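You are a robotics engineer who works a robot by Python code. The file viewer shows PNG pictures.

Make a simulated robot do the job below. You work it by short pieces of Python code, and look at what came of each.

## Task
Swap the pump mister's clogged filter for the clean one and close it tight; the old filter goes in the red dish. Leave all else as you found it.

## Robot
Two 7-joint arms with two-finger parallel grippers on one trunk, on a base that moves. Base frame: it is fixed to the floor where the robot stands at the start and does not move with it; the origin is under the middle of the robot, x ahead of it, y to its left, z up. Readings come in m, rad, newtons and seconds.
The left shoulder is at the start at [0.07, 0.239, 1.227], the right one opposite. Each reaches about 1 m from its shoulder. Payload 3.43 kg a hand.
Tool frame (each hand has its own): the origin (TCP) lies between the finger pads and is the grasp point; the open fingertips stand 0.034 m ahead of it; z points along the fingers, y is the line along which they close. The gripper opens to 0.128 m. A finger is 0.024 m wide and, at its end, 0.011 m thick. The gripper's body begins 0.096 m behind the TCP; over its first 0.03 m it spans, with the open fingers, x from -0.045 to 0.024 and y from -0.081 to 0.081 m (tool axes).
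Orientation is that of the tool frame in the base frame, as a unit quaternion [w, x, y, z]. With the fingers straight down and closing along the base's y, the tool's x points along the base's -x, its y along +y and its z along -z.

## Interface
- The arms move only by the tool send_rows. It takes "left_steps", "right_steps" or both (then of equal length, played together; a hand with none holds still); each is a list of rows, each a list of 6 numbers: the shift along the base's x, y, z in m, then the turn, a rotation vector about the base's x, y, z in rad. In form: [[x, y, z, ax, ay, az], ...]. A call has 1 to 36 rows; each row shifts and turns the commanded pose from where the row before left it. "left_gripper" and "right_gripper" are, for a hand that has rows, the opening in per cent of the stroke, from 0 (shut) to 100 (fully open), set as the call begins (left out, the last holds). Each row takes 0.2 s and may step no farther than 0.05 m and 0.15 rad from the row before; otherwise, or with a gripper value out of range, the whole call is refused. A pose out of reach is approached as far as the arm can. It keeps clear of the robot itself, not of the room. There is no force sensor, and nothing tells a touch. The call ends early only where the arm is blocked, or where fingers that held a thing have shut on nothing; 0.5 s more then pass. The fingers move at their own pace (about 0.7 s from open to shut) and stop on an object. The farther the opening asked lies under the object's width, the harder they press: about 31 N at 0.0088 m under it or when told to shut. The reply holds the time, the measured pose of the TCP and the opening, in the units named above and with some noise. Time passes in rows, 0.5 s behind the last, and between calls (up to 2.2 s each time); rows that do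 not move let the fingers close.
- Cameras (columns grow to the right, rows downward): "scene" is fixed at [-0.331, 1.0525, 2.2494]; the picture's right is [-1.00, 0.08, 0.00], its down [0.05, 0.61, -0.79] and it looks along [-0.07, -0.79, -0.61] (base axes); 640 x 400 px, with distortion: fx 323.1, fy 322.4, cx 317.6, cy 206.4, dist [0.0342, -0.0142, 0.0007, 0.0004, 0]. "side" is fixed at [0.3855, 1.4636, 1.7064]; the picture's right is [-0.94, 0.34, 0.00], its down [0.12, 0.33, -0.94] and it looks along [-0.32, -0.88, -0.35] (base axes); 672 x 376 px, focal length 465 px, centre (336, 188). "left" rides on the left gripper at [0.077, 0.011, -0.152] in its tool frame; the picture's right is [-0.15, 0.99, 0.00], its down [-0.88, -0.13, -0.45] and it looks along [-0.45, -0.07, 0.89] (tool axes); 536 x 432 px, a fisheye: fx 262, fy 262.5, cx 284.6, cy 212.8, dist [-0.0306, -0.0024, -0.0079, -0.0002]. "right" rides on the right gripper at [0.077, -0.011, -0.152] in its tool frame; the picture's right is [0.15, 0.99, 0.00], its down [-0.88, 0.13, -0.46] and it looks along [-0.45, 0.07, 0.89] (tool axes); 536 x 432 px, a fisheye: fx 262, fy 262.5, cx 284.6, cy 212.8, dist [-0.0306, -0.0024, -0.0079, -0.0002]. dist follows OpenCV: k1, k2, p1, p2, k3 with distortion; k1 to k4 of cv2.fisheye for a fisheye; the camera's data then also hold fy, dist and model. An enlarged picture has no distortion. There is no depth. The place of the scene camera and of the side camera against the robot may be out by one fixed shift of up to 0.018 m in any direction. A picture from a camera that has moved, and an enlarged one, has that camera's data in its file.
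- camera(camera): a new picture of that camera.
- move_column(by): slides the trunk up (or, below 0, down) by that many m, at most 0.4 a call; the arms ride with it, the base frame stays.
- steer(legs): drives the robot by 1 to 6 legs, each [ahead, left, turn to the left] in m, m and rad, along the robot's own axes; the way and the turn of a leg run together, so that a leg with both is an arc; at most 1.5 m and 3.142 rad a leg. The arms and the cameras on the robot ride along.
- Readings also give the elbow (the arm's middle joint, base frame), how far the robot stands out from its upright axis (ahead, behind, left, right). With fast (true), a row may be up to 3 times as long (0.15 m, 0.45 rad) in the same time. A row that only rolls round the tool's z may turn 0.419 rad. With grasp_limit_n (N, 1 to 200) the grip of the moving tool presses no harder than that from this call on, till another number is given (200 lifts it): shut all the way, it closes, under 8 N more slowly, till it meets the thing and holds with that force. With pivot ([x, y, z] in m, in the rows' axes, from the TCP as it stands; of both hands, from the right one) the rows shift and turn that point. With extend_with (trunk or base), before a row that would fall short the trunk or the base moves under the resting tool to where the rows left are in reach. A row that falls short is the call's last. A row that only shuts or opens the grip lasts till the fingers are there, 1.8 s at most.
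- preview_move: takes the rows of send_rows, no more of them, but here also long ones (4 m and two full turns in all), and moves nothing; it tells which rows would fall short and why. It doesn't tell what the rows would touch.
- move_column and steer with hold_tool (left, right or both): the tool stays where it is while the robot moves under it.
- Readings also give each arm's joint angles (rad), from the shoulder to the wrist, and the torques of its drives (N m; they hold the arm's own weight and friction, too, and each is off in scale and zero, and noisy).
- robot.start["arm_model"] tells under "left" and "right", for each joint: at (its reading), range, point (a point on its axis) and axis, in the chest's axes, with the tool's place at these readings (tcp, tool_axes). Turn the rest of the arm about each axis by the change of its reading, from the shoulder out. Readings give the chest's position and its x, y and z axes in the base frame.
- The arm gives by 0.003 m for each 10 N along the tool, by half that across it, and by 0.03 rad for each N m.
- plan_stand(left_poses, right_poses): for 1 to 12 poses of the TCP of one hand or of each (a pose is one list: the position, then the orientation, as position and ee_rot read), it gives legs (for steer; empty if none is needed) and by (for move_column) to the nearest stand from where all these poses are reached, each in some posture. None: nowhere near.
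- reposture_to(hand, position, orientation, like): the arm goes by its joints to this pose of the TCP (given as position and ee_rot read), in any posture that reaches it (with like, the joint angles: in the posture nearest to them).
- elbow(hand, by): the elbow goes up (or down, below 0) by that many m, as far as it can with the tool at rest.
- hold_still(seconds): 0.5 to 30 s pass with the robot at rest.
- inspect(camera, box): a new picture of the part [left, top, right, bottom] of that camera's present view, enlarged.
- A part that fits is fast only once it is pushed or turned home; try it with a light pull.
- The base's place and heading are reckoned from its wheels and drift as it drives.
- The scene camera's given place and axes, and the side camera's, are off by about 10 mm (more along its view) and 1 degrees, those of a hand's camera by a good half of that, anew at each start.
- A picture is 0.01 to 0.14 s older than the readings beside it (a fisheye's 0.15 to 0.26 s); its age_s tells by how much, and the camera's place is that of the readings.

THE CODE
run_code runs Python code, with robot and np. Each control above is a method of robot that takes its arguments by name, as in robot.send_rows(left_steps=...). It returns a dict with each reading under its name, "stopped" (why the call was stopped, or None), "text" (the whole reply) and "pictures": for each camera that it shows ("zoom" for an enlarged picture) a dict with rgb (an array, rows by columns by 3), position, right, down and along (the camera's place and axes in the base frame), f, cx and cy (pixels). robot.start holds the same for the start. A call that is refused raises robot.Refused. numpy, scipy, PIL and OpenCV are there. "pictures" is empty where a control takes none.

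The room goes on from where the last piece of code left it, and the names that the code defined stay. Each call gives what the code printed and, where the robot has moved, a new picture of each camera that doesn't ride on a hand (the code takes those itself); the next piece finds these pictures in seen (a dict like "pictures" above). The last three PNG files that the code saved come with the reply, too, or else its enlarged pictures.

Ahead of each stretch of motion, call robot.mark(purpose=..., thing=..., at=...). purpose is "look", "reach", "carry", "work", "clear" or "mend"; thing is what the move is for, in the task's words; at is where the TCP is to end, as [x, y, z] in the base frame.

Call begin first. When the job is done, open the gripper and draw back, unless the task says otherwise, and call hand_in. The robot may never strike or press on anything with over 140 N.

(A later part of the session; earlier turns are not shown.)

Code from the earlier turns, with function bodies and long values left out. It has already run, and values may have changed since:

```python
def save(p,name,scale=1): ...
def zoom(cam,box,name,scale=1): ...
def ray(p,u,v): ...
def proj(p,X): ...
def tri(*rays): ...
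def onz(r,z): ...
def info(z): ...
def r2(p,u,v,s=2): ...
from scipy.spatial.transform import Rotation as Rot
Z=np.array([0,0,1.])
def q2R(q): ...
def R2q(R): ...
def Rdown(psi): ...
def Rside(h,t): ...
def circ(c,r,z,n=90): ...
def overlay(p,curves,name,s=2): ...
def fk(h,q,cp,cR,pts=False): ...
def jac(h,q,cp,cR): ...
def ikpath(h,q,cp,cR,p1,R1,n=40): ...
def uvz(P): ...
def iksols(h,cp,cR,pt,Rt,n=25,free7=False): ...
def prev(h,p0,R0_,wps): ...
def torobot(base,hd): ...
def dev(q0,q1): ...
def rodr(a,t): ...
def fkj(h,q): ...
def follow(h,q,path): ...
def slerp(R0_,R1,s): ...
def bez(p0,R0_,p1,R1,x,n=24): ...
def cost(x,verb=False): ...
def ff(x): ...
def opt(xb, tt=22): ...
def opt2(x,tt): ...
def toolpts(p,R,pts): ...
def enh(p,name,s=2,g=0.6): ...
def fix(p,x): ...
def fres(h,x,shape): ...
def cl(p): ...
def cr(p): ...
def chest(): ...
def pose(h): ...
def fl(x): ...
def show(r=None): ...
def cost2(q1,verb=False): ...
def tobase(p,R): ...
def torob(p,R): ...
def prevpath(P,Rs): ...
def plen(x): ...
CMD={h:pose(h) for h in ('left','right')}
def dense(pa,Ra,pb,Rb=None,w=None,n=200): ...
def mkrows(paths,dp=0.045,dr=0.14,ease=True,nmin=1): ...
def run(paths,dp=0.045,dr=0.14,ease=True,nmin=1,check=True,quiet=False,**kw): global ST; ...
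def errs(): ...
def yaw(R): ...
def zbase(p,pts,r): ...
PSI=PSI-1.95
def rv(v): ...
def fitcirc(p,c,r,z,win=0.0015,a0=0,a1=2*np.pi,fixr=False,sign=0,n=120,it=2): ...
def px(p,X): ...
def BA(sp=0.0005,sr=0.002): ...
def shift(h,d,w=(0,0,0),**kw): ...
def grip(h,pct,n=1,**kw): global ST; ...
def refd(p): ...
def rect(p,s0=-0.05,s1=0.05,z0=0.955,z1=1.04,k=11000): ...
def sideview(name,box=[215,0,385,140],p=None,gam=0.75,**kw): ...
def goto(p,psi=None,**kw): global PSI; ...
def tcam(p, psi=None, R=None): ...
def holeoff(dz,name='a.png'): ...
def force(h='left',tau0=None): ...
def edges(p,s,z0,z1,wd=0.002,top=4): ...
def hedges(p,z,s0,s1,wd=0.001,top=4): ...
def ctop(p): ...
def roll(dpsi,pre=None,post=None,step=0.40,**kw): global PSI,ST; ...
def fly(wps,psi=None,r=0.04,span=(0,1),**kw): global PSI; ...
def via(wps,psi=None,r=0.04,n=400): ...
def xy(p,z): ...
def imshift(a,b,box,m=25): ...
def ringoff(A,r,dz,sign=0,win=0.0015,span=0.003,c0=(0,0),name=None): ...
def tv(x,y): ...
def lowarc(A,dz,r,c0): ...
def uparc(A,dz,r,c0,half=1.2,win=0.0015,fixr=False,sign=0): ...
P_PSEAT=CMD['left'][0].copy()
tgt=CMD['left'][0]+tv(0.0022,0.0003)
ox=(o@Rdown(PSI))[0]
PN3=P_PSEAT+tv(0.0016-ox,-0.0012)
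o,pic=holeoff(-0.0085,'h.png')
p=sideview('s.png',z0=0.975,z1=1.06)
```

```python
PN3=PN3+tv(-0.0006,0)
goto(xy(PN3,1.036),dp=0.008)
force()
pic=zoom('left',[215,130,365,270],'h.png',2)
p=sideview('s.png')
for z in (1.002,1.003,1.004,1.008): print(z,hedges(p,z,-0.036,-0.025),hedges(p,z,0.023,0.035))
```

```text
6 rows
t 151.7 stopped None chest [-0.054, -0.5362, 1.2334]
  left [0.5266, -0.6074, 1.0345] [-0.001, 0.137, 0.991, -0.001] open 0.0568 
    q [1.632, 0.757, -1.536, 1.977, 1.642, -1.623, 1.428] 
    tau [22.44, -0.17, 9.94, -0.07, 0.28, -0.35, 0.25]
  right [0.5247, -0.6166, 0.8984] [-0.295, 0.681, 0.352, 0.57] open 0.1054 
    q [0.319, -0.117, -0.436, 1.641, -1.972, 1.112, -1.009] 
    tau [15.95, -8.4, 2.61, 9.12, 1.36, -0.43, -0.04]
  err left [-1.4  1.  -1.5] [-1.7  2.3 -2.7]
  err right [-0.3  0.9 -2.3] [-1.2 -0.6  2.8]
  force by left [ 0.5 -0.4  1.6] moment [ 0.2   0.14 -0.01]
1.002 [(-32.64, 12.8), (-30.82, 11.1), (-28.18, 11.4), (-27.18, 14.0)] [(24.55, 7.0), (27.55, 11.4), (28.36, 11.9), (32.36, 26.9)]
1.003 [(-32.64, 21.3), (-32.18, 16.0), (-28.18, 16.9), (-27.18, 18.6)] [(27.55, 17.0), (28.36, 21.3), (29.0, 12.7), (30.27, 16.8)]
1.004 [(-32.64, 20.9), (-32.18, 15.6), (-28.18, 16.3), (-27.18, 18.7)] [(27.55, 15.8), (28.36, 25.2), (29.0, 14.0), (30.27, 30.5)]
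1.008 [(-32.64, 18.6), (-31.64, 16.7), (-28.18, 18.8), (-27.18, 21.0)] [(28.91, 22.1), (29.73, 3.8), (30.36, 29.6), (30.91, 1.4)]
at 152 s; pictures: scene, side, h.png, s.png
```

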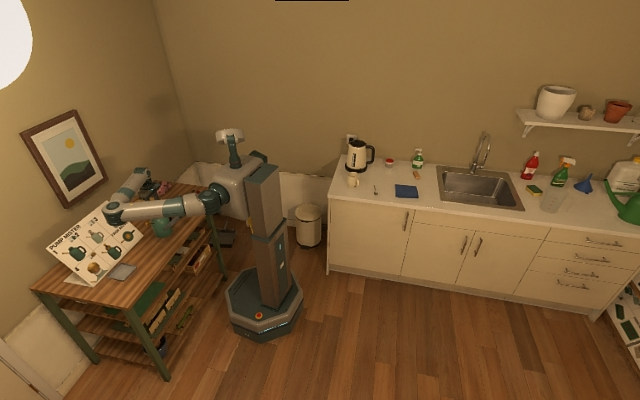

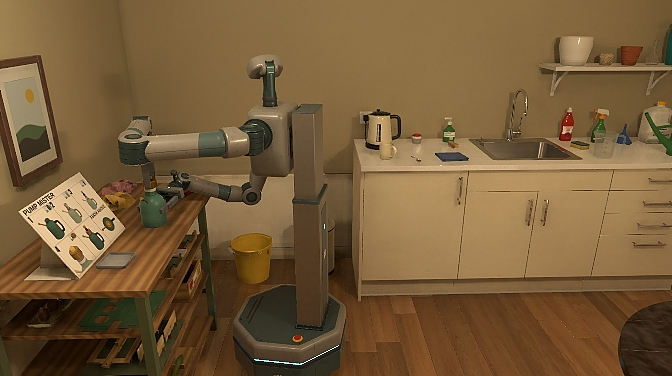

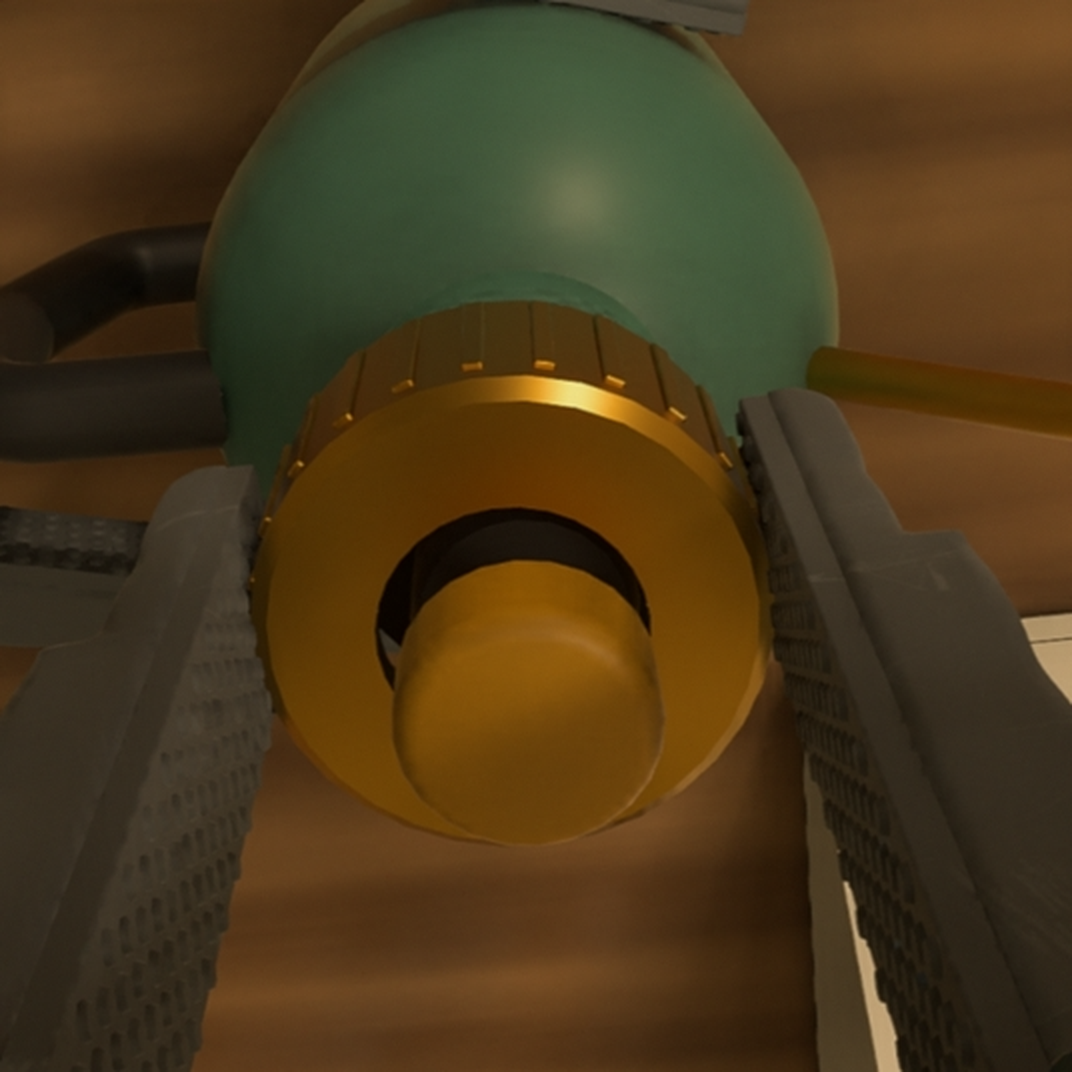

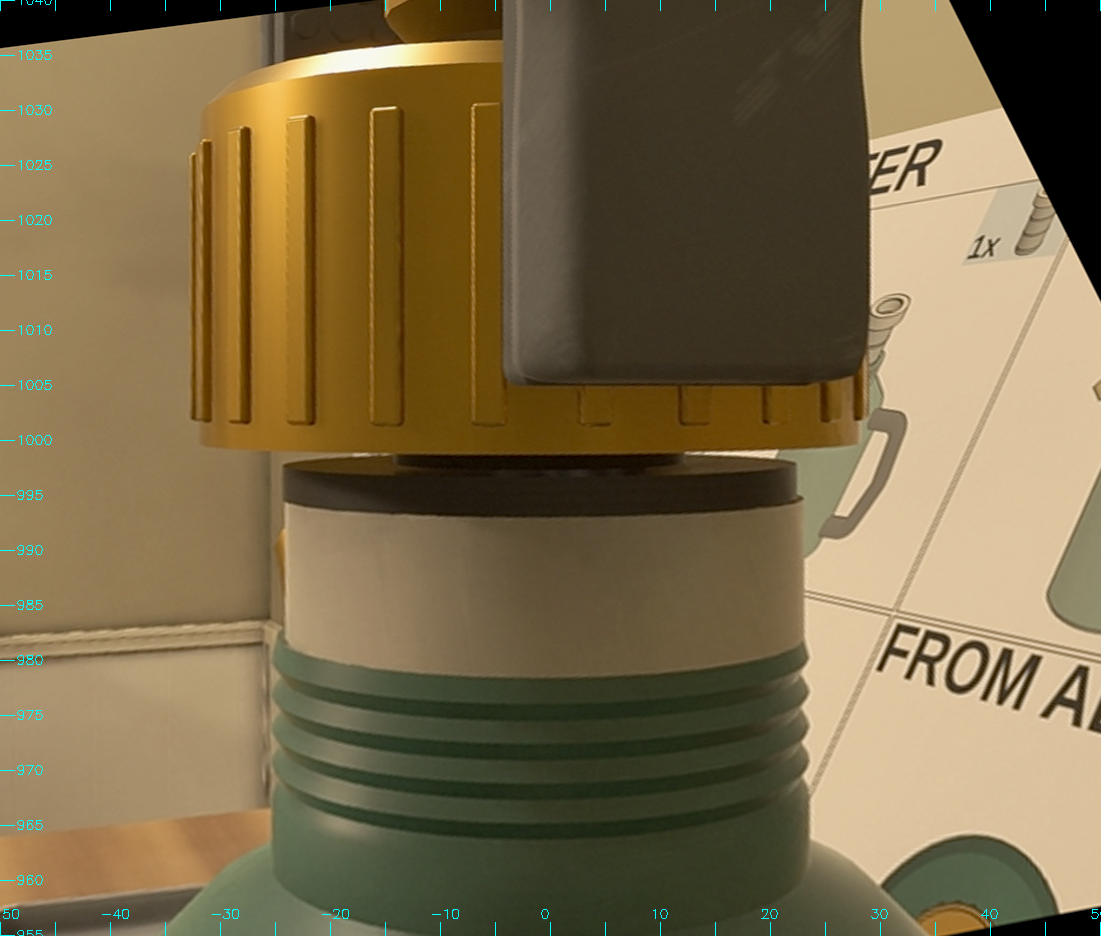

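```python
PN3=PN3+tv(-0.0013,0.0007)
fly([xy(PN3,1.034),xy(PN3,1.0205)],r=0.001,dp=0.005)
force()
pic=zoom('left',[215,130,365,270],'h.png',2)
p=sideview('s.png')
for z in (0.987,0.988,0.989,0.995): print(z,hedges(p,z,-0.036,-0.025),hedges(p,z,0.023,0.035))
print(edges(p,-0.008,1.008,1.03))
```

```text
5 rows
t 153.5 stopped None chest [-0.0541, -0.5362, 1.2334]
  left [0.5278, -0.6081, 1.0207] [-0.001, 0.137, 0.991, -0.001] open 0.0568 
    q [1.609, 0.761, -1.545, 1.976, 1.616, -1.607, 1.421] 
    tau [21.85, 0.04, 9.58, -0.05, 0.15, -0.1, 0.26]
  right [0.5247, -0.6166, 0.8984] [-0.294, 0.681, 0.351, 0.57] open 0.1054 
    q [0.319, -0.117, -0.436, 1.639, -1.972, 1.112, -1.009] 
    tau [16.83, -8.8, 2.34, 9.92, 1.34, -0.57, -0.19]
  err left [-1.6 -0.   0.2] [-1.7  2.3 -2.7]
  err right [-0.3  0.9 -2.3] [-1.4 -0.7  0.3]
  force by left [ 0.9 -1.  -0.2] moment [0.09 0.14 0.  ]
0.987 [(-30.73, 13.8), (-28.73, 7.9), (-26.09, 12.3), (-25.27, 9.1)] [(28.55, 8.3), (29.73, 32.9), (32.0, 6.4), (32.91, 6.6)]
0.988 [(-30.73, 18.8), (-28.73, 8.1), (-26.09, 12.8), (-25.27, 8.7)] [(29.82, 46.6), (30.27, 3.1), (32.45, 6.4), (33.45, 6.4)]
0.989 [(-30.73, 19.3), (-30.18, 9.7), (-26.09, 13.8), (-25.27, 8.6)] [(29.82, 54.8), (30.27, 3.3), (32.91, 6.5), (33.91, 6.4)]
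0.995 [(-30.73, 16.2), (-30.18, 12.7), (-29.55, 13.7), (-26.09, 14.1)] [(29.36, 0.3), (30.18, 54.2), (30.73, 2.6), (34.82, 0.3)]
[(np.float64(1017.55), np.float64(48.5)), (np.float64(1015.27), np.float64(42.0)), (np.float64(1024.36), np.float64(8.8)), (np.float64(1023.82), np.float64(1.7))]
at 154 s; pictures: scene, side, h.png, s.png
```

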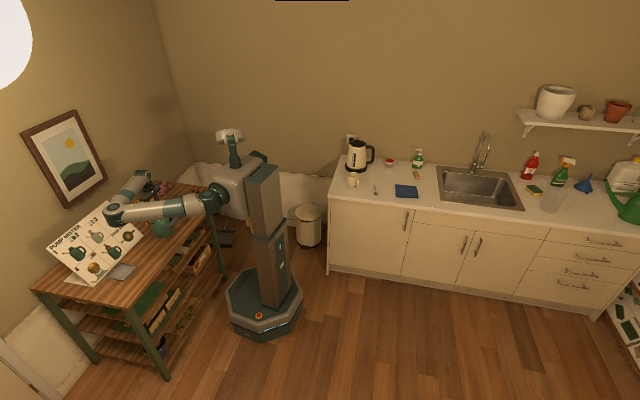

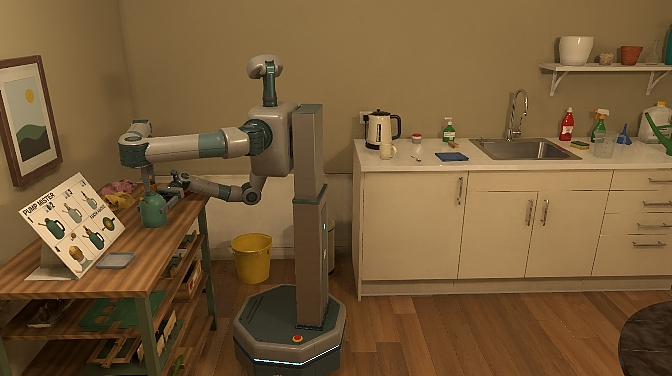

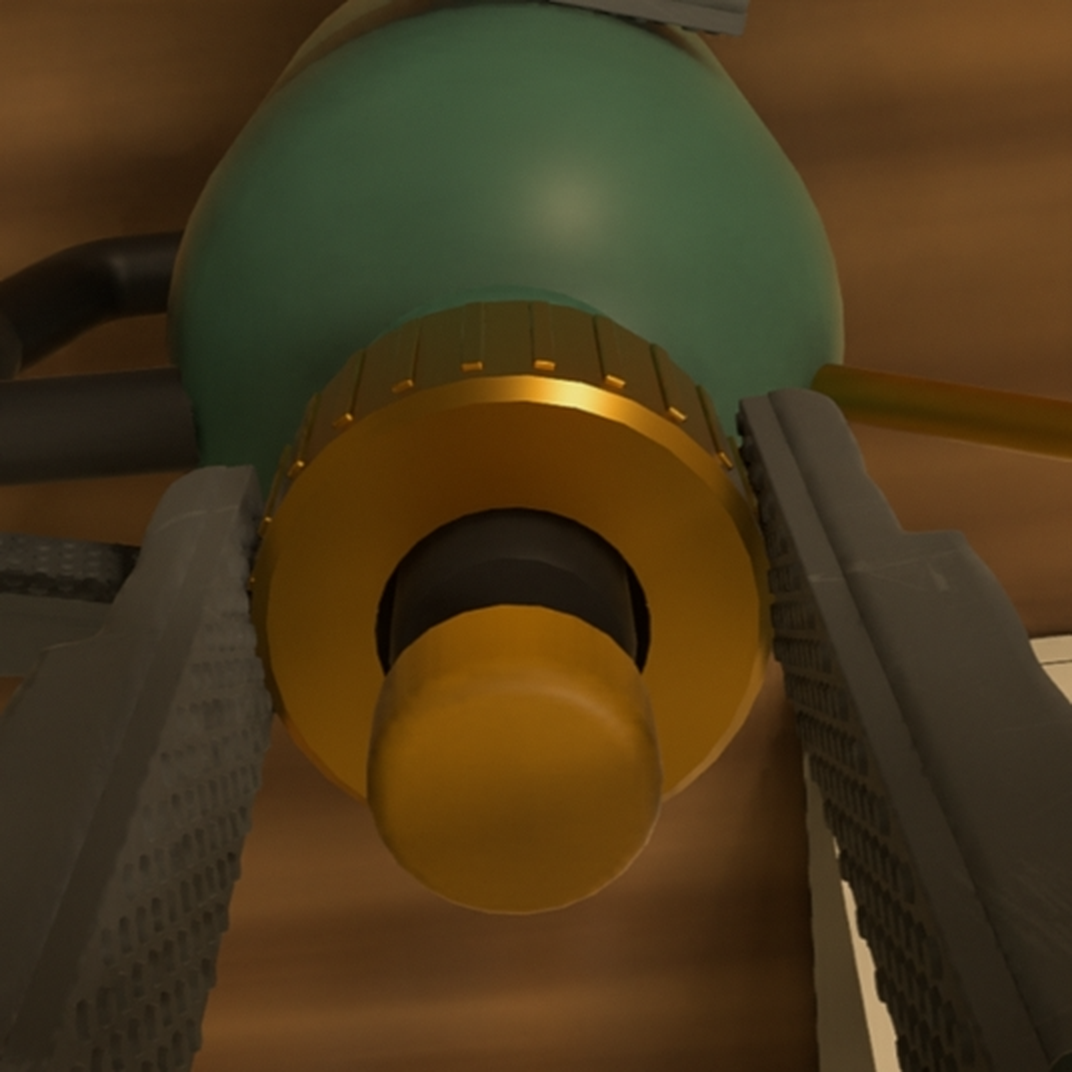

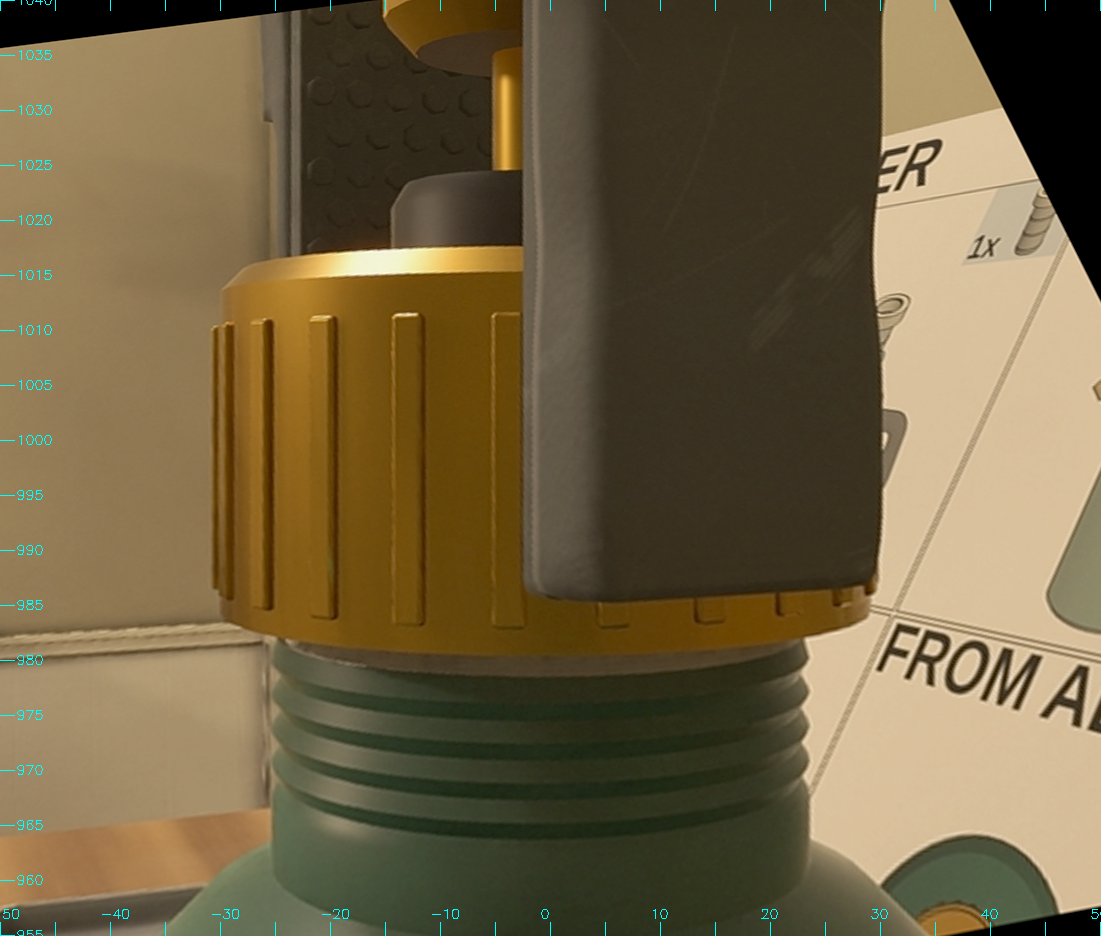

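```python
goto(xy(PN3,1.0145),dp=0.003)
force()
p=sideview('s.png')
for z in (0.984,0.99): print(z,hedges(p,z,-0.036,-0.025),hedges(p,z,0.023,0.035))
print(edges(p,-0.008,1.004,1.022))
o,pic=holeoff(-0.0085,'h.png')
```

```text
4 rows
t 154.4 stopped None chest [-0.0545, -0.5361, 1.2336]
  left [0.5278, -0.6085, 1.0182] [0.0, 0.137, 0.991, 0.001] open 0.0568 
    q [1.604, 0.759, -1.548, 1.977, 1.607, -1.604, 1.424] 
    tau [18.7, -0.7, 7.95, -0.34, 0.31, 0.01, 0.23]
  right [0.5246, -0.6167, 0.8984] [-0.295, 0.681, 0.351, 0.572] open 0.1054 
    q [0.319, -0.117, -0.436, 1.637, -1.97, 1.11, -1.012] 
    tau [16.25, -9.34, 2.58, 9.34, 1.64, -0.38, -0.15]
  err left [-1.6 -0.4  3.7] [ 2.  -0.3 -2.7]
  err right [-0.4  0.8 -2.3] [ 1.4 -2.7  0.3]
  force by left [ 0.7 -1.9 -5.5] moment [ 0.19  0.27 -0.02]
0.984 [(-31.36, 15.1), (-29.45, 10.2), (-26.82, 9.5), (-25.91, 14.3)] [(29.36, 40.0), (30.55, 6.0), (31.45, 8.8), (31.91, 7.4)]
0.99 [(-31.36, 18.9), (-30.91, 10.9), (-26.82, 11.7), (-25.91, 13.9)] [(29.64, 58.6), (30.18, 4.6), (33.45, 6.6), (34.45, 6.4)]
[(np.float64(1013.64), np.float64(46.9)), (np.float64(1011.18), np.float64(36.7)), (np.float64(1011.91), np.float64(1.0)), (np.float64(1012.82), np.float64(0.8))]
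hole rel TCP mm [ 2.07 -0.31 -8.5 ] r 15.01 76 tool xy [-2.07  0.26] cam [ 0.4572 -0.5764  1.1691]
at 154 s; pictures: scene, side, s.png, h.png
```

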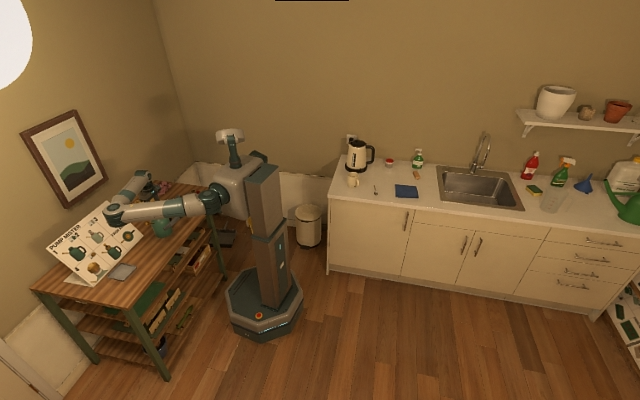

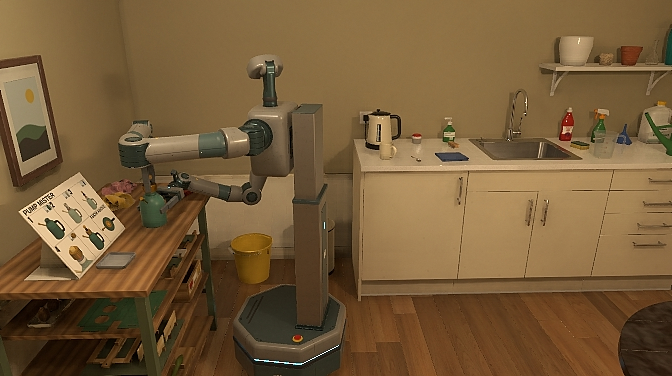

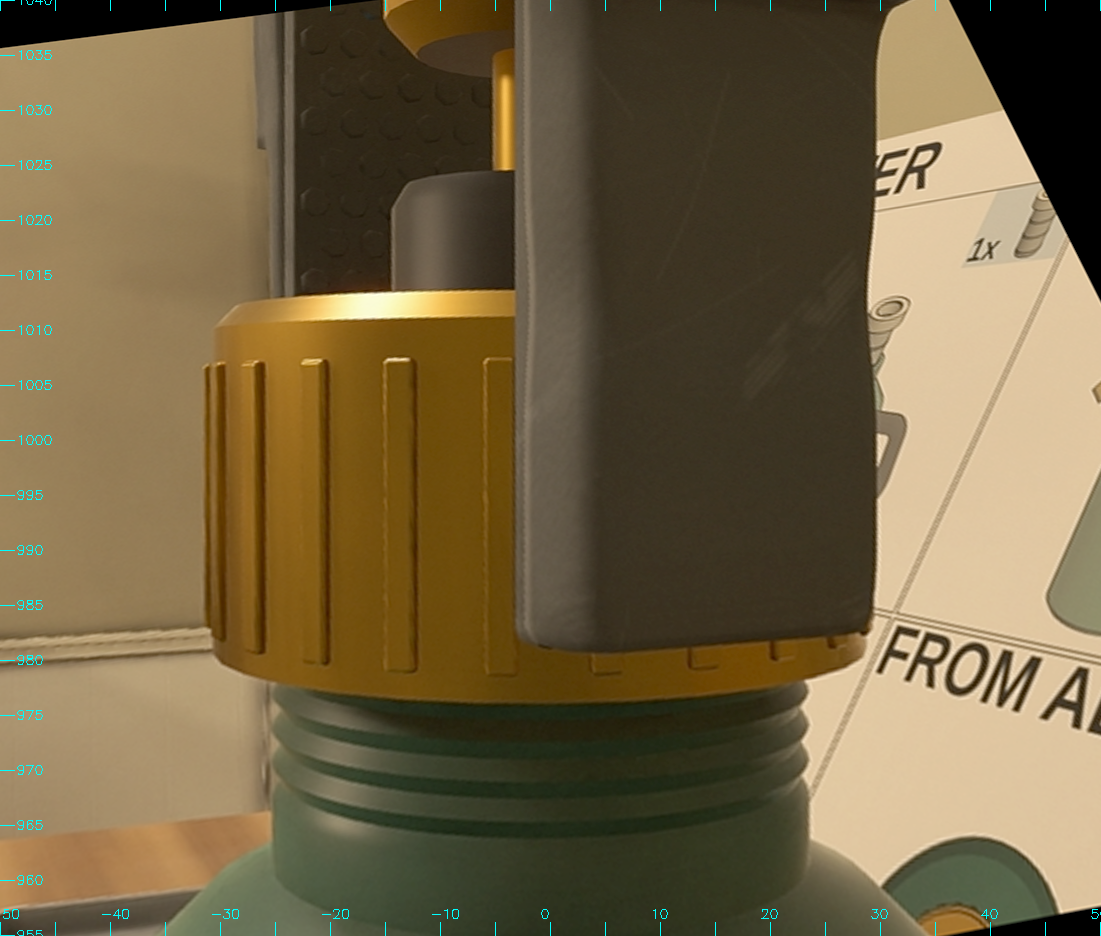

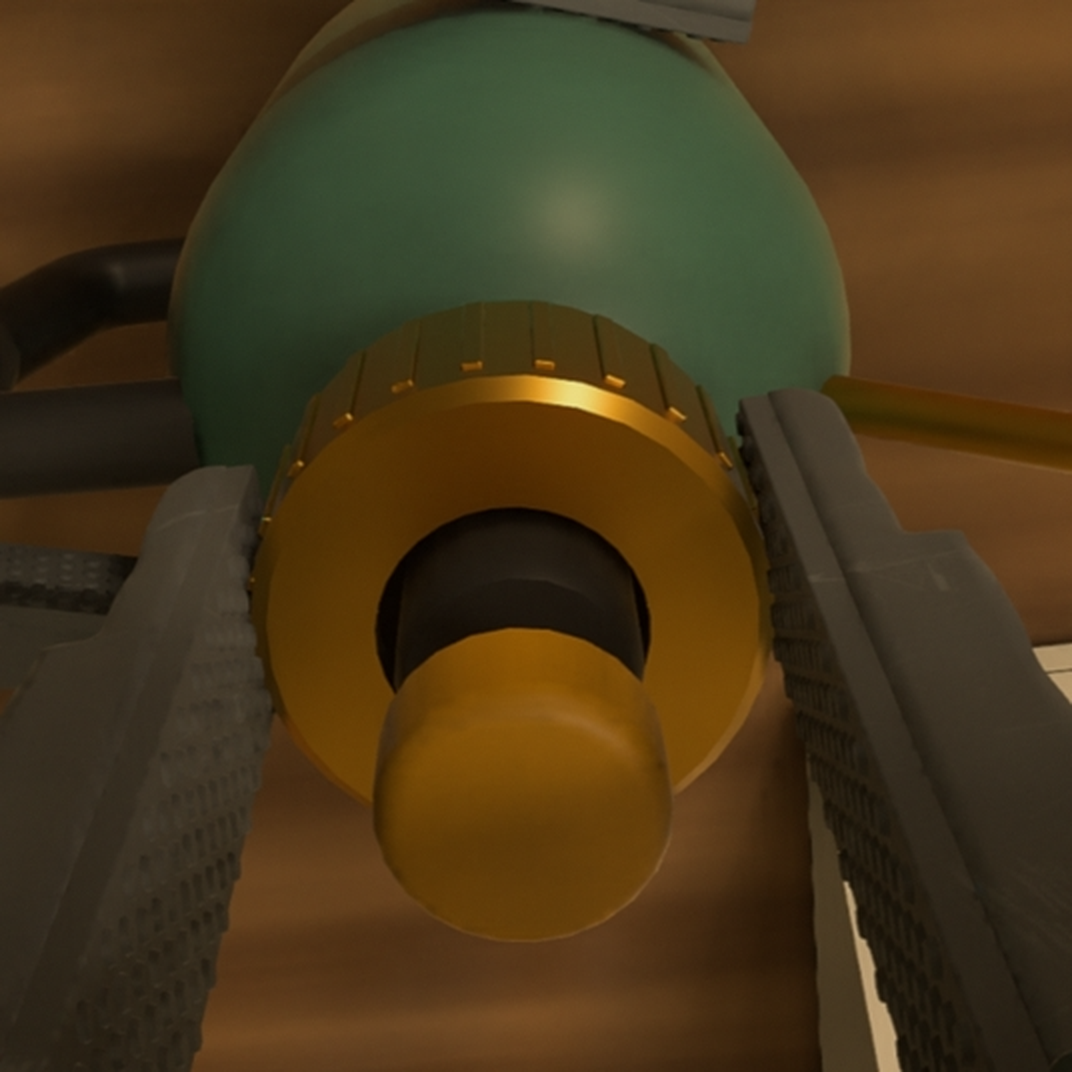

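```python
def screw(dpsi,ex=0.0,C1=None,dz=0.0,**kw):
    global PSI
    pa,Ra=CMD['left']; n=200; S=np.linspace(0,1,n+1)[:,None]
    e=tv(ex,0); C0=pa+e
    C1=C0.copy() if C1 is None else xy(C1,C0[2])
    C1=C1+Z*(0.00048*dpsi+dz)
    Q=Rot.from_rotvec(dpsi*S*Z)
    P=C0+(C1-C0)*S-Q.apply(e)
    r=run({'left':(P,Q*Rot.from_matrix(Ra))},**kw); PSI+=dpsi; return r
def top(p):
    out=[]
    for s in (-0.02,-0.008,0,0.008,0.02):
        e=edges(p,s,0.997,1.02); out.append((s*1e3,[(float(a),round(float(b))) for a,b in e[:2]]))
    for o_ in out: print('   top',o_)
CC=np.array([0.5310,-0.6092,1.0])
robot.mark(purpose='work',thing="pump mister's screw collar",at=fl(xy(CC,1.016)))
screw(-4.28,ex=-0.0024,C1=CC,dr=0.148)
force()
p=sideview('s.png'); top(p)
o,pic=holeoff(-0.0085,'h.png')
```

```text
30 rows
t 160.9 stopped None chest [-0.0547, -0.5365, 1.2338]
  left [0.5301, -0.6119, 1.0163] [0.0, 0.762, -0.648, 0.001] open 0.0568 
    q [1.562, 0.752, -1.503, 1.965, 1.585, -1.627, -2.857] 
    tau [16.25, -0.2, 5.06, 1.22, 0.96, -0.28, 0.14]
  right [0.5243, -0.6168, 0.8984] [-0.294, 0.682, 0.351, 0.571] open 0.1054 
    q [0.318, -0.119, -0.435, 1.635, -1.972, 1.11, -1.016] 
    tau [16.53, -9.22, 2.38, 10.55, 1.48, -0.8, -0.04]
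  err left [-1.3 -0.3  3.9] [-1.3 -1.5  1. ]
  err right [-0.7  0.7 -2.3] [-1.3 -0.9 -1. ]
  force by left [ -2.3   0.3 -11.1] moment [ 0.05  0.15 -0.12]
   top (-20.0, [(1009.27, 0), (1012.73, 0)])
   top (-8.0, [(1011.09, 38), (1008.64, 32)])
   top (0.0, [(1011.09, 20), (1008.64, 5)])
   top (8.0, [(1011.09, 22), (1008.64, 7)])
   top (20.0, [(1010.82, 13), (1008.55, 9)])
hole rel TCP mm [-0.57  2.   -8.5 ] r 14.99 77 tool xy [-2.07  0.24] cam [ 0.5317 -0.6894  1.1681]
at 161 s; pictures: scene, side, s.png, h.png
```

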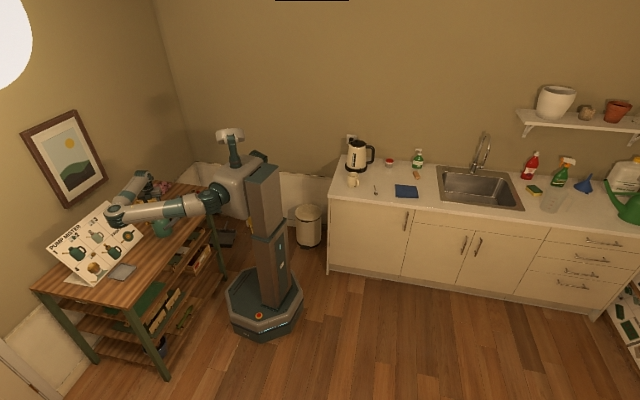

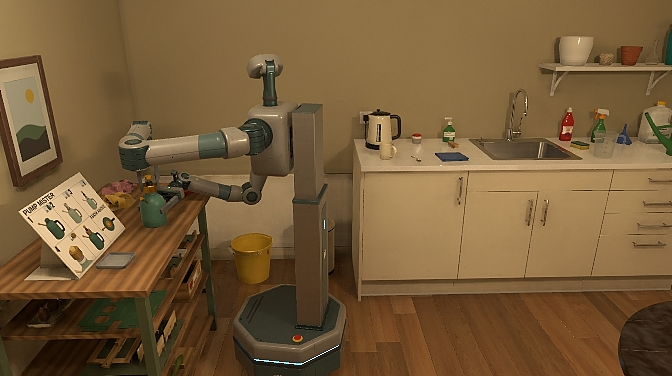

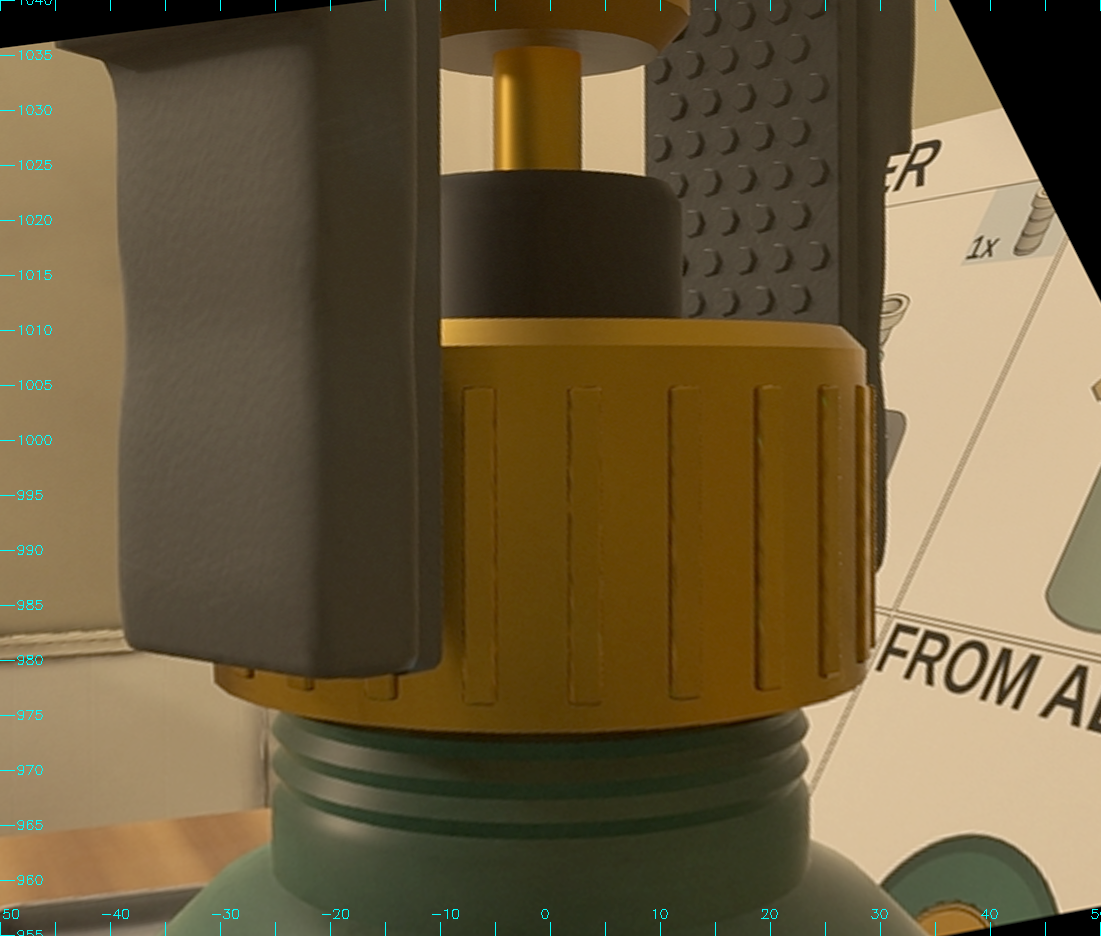

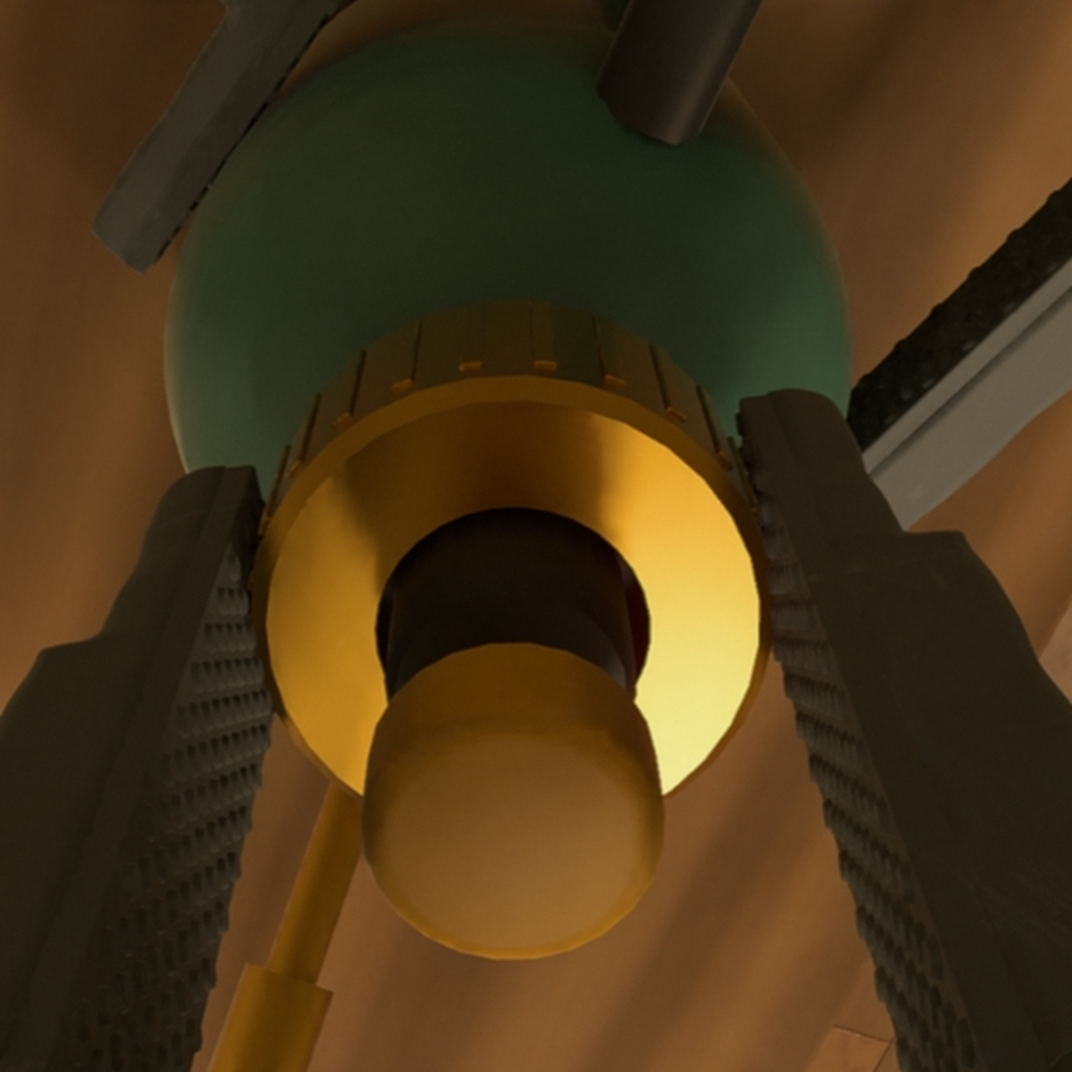

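```python
CC=np.array([0.5305,-0.6093,1.0])
tgt=xy(CC,1.0160)
robot.mark(purpose='work',thing="pump mister's screw collar",at=fl(xy(CC,1.0135)))
roll(5.236,pre=tgt-CMD['left'][0],left_gripper=60)
p=sideview('s.png'); top(p)
o,pic=holeoff(-0.0085,'h.png')
ot=o@Rdown(PSI)
if abs(ot[0]-0.0003)<0.002 and abs(ot[1]-0.0003)<0.0015:
    grip('left',0); force()
    o,pic=holeoff(-0.0085,'h.png')
```

```text
t 164.8 stopped None chest [-0.0543, -0.5365, 1.2313]
  left [0.5295, -0.6096, 1.0144] [0.0, -0.336, 0.942, 0.002] open 0.0765 
    q [1.62, 0.757, -1.574, 1.972, 1.613, -1.585, 2.382] 
    tau [21.89, 0.46, 9.94, -0.19, 0.15, -0.25, 0.27]
  right [0.5246, -0.6167, 0.8984] [-0.295, 0.681, 0.351, 0.571] open 0.1054 
    q [0.321, -0.119, -0.436, 1.642, -1.974, 1.114, -1.005] 
    tau [16.22, -9.14, 2.67, 9.9, 1.47, -0.6, -0.08]
  err left [-1.  -0.3 -1.6] [3.8 1.3 1.2]
  err right [-0.4  0.8 -2.3] [ 0.6 -1.4  0.9]
   top (-20.0, [(1011.27, 11), (1010.82, 10)])
   top (-8.0, [(1004.91, 13), (1011.09, 13)])
   top (0.0, [(1011.09, 15), (1004.91, 3)])
   top (8.0, [(1011.09, 18), (1008.64, 1)])
   top (20.0, [(1010.82, 58), (1014.27, 17)])
hole rel TCP mm [ 1.23 -0.28 -8.5 ] r 15.11 75 tool xy [-0.77 -0.99] cam [ 0.4632 -0.6497  1.1661]
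t 165.8 stopped None chest [-0.0542, -0.5367, 1.2313]
  left [0.5295, -0.6097, 1.0143] [-0.001, -0.335, 0.942, 0.0] open 0.0563 
    q [1.618, 0.757, -1.574, 1.972, 1.613, -1.585, 2.379] 
    tau [21.64, 0.45, 8.69, 0.57, 0.73, -0.64, 0.11]
  right [0.5244, -0.6164, 0.8984] [-0.295, 0.681, 0.351, 0.571] open 0.1054 
    q [0.321, -0.119, -0.436, 1.642, -1.974, 1.114, -1.005] 
    tau [17.29, -7.89, 4.2, 9.36, 1.23, -0.97, -0.22]
  err left [-1.  -0.4 -1.7] [-0.7  1.9 -0.6]
  err right [-0.6  1.1 -2.3] [ 0.6 -1.4  0.9]
  force by left [-0.9  1.5 -0.2] moment [ 0.1   0.21 -0.14]
hole rel TCP mm [ 0.79  0.84 -8.5 ] r 15.14 76 tool xy [-1.14  0.16] cam [ 0.4634 -0.6495  1.1668]
at 166 s; pictures: scene, side, s.png, h.png
```

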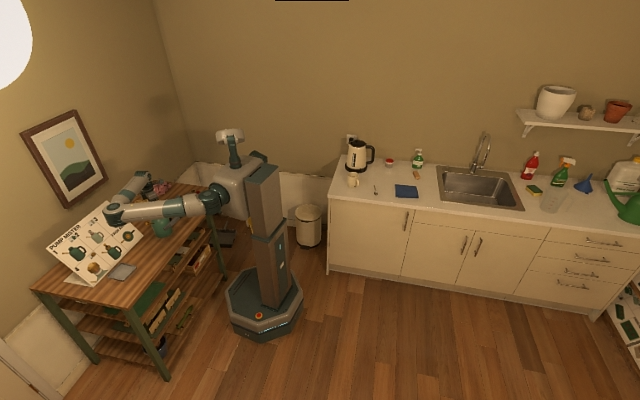

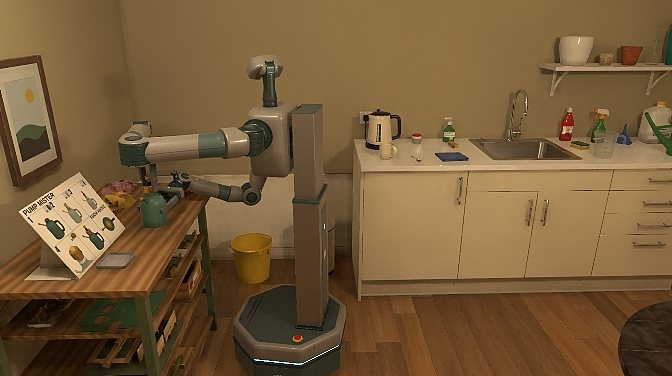

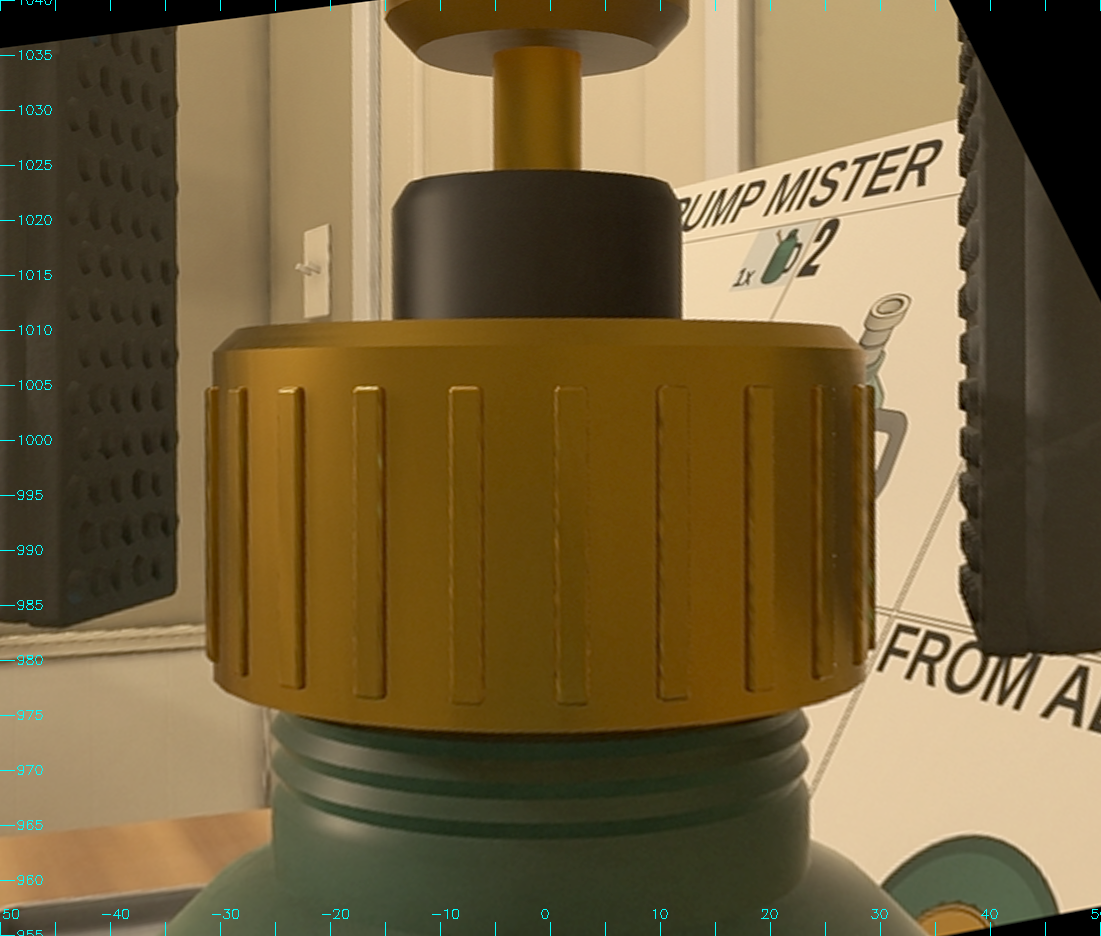

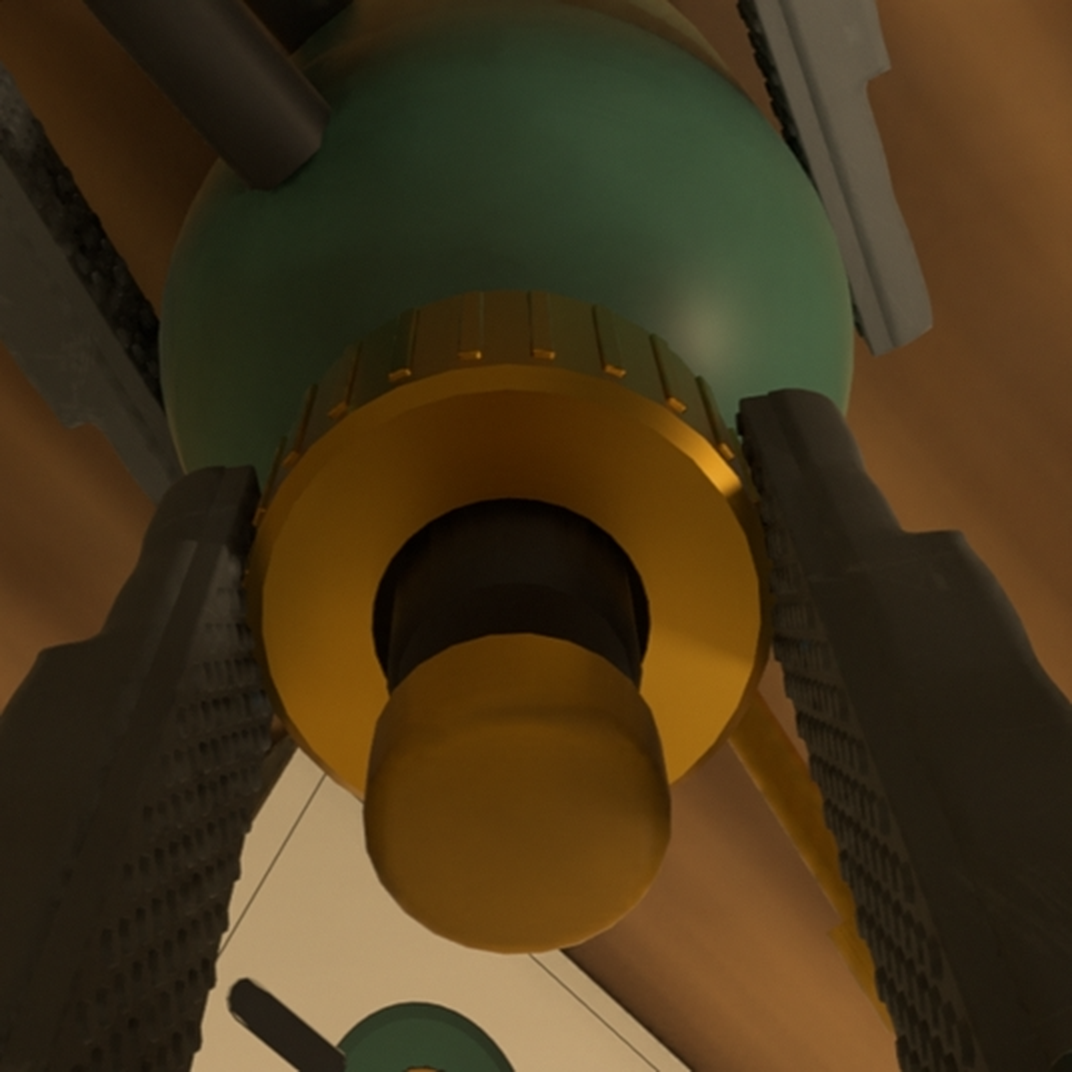

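```python
CC=np.array([0.5310,-0.6097,1.0])
screw(-5.236,ex=-0.0005,C1=CC,dr=0.1499,dz=-0.0008)
force()
p=sideview('s.png'); c=ctop(p); print('ctop',c)
assert abs(c-(1011.09-5.236*0.585))<0.5
robot.mark(purpose='work',thing="pump mister's screw collar",at=fl(xy(CC,1.011)))
roll(4.712,pre=xy(CC,1.0138)-CMD['left'][0],left_gripper=60)
o,pic=holeoff(-0.0075,'h.png')
ot=o@Rdown(PSI)
assert abs(ot[0]-0.0003)<0.002 and abs(ot[1]-0.0003)<0.0018
grip('left',0); force()
o,pic=holeoff(-0.0075,'h.png'); ot=o@Rdown(PSI)
screw(-4.712,ex=float(np.clip(ot[0]-0.0002,-0.002,0.002)),C1=CC,dr=0.1499,dz=-0.0008)
force()
p=sideview('s.png'); c=ctop(p); print('ctop',c,'left rad',(c-1002.64)/0.58)
```

```text
36 rows
t 173.6 stopped None chest [-0.0545, -0.5368, 1.2316]
  left [0.5311, -0.6103, 1.012] [0.0, 0.76, -0.649, 0.0] open 0.0563 
    q [1.571, 0.754, -1.518, 1.97, 1.587, -1.62, -2.855] 
    tau [21.38, -1.59, 9.15, 2.29, 1.07, 0.18, 0.25]
  right [0.5241, -0.6172, 0.8985] [-0.295, 0.681, 0.352, 0.571] open 0.1054 
    q [0.319, -0.117, -0.435, 1.642, -1.972, 1.114, -1.009] 
    tau [16.37, -9.89, 2.25, 9.18, 1.23, -0.72, -0.08]
  err left [ 0.  -0.1 -0.7] [ 0.   0.  -3.2]
  err right [-0.9  0.3 -2.2] [-0.5 -2.   2.2]
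  force by left [-4.3 -1.7 -0.6] moment [ 0.09 -0.13 -0.01]
ctop 1008.0
t 177.2 stopped None chest [-0.0547, -0.5369, 1.2317]
  left [0.5297, -0.6088, 1.0115] [-0.001, -0.081, 0.997, 0.0] open 0.0763 
    q [1.618, 0.756, -1.581, 1.972, 1.609, -1.578, 1.857] 
    tau [22.83, 0.46, 9.98, 0.53, 0.31, -0.25, 0.19]
  right [0.5246, -0.6167, 0.8984] [-0.295, 0.681, 0.352, 0.57] open 0.1054 
    q [0.321, -0.119, -0.436, 1.641, -1.974, 1.114, -1.007] 
    tau [16.87, -9.0, 2.46, 9.55, 1.35, -0.47, 0.02]
  err left [-1.3  0.9 -2.3] [-0.2  2.   2.1]
  err right [-0.4  0.8 -2.3] [-1.2 -0.6  2.8]
hole rel TCP mm [ 0.44  1.12 -7.5 ] r 15.04 75 tool xy [-0.61  1.04] cam [ 0.4521 -0.6108  1.164 ]
t 178.2 stopped None chest [-0.0548, -0.5367, 1.2317]
  left [0.53, -0.6086, 1.0114] [-0.002, -0.081, 0.997, 0.0] open 0.0566 
    q [1.616, 0.756, -1.581, 1.97, 1.609, -1.58, 1.857] 
    tau [23.11, -0.24, 10.22, -0.62, -0.01, 0.32, 0.27]
  right [0.5247, -0.617, 0.8984] [-0.295, 0.681, 0.352, 0.57] open 0.1054 
    q [0.321, -0.117, -0.436, 1.641, -1.974, 1.114, -1.007] 
    tau [15.37, -10.05, 2.15, 9.59, 1.59, -0.32, -0.06]
  err left [-1.   1.1 -2.4] [-0.3  4.   2.1]
  err right [-0.3  0.5 -2.3] [-1.2 -0.6  2.8]
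  force by left [ 1.8 -2.7  1. ] moment [0.05 0.25 0.02]
hole rel TCP mm [ 0.61  0.34 -7.5 ] r 15.05 76 tool xy [-0.65  0.24] cam [ 0.4524 -0.6108  1.1639]
33 rows
t 185.3 stopped None chest [-0.0551, -0.5356, 1.2345]
  left [0.5305, -0.6106, 1.0101] [0.001, 0.762, -0.648, 0.0] open 0.0566 
    q [1.567, 0.756, -1.525, 1.969, 1.581, -1.607, -2.857] 
    tau [22.19, -0.3, 10.65, 0.28, 0.9, 0.33, 0.29]
  right [0.5243, -0.6172, 0.8984] [-0.295, 0.681, 0.351, 0.571] open 0.1054 
    q [0.318, -0.117, -0.436, 1.639, -1.972, 1.112, -1.012] 
    tau [16.07, -9.68, 2.22, 8.87, 1.69, -0.55, -0.28]
  err left [-0.6 -0.1 -0.6] [-1.5  1.3  1. ]
  err right [-0.7  0.3 -2.3] [ 0.6 -1.4  0.9]
  force by left [-1.4 -1.7  2.2] moment [-0.07  0.4   0.04]
ctop 1005.27 left rad 4.534482758620682
at 185 s; pictures: scene, side, h.png, s.png
```

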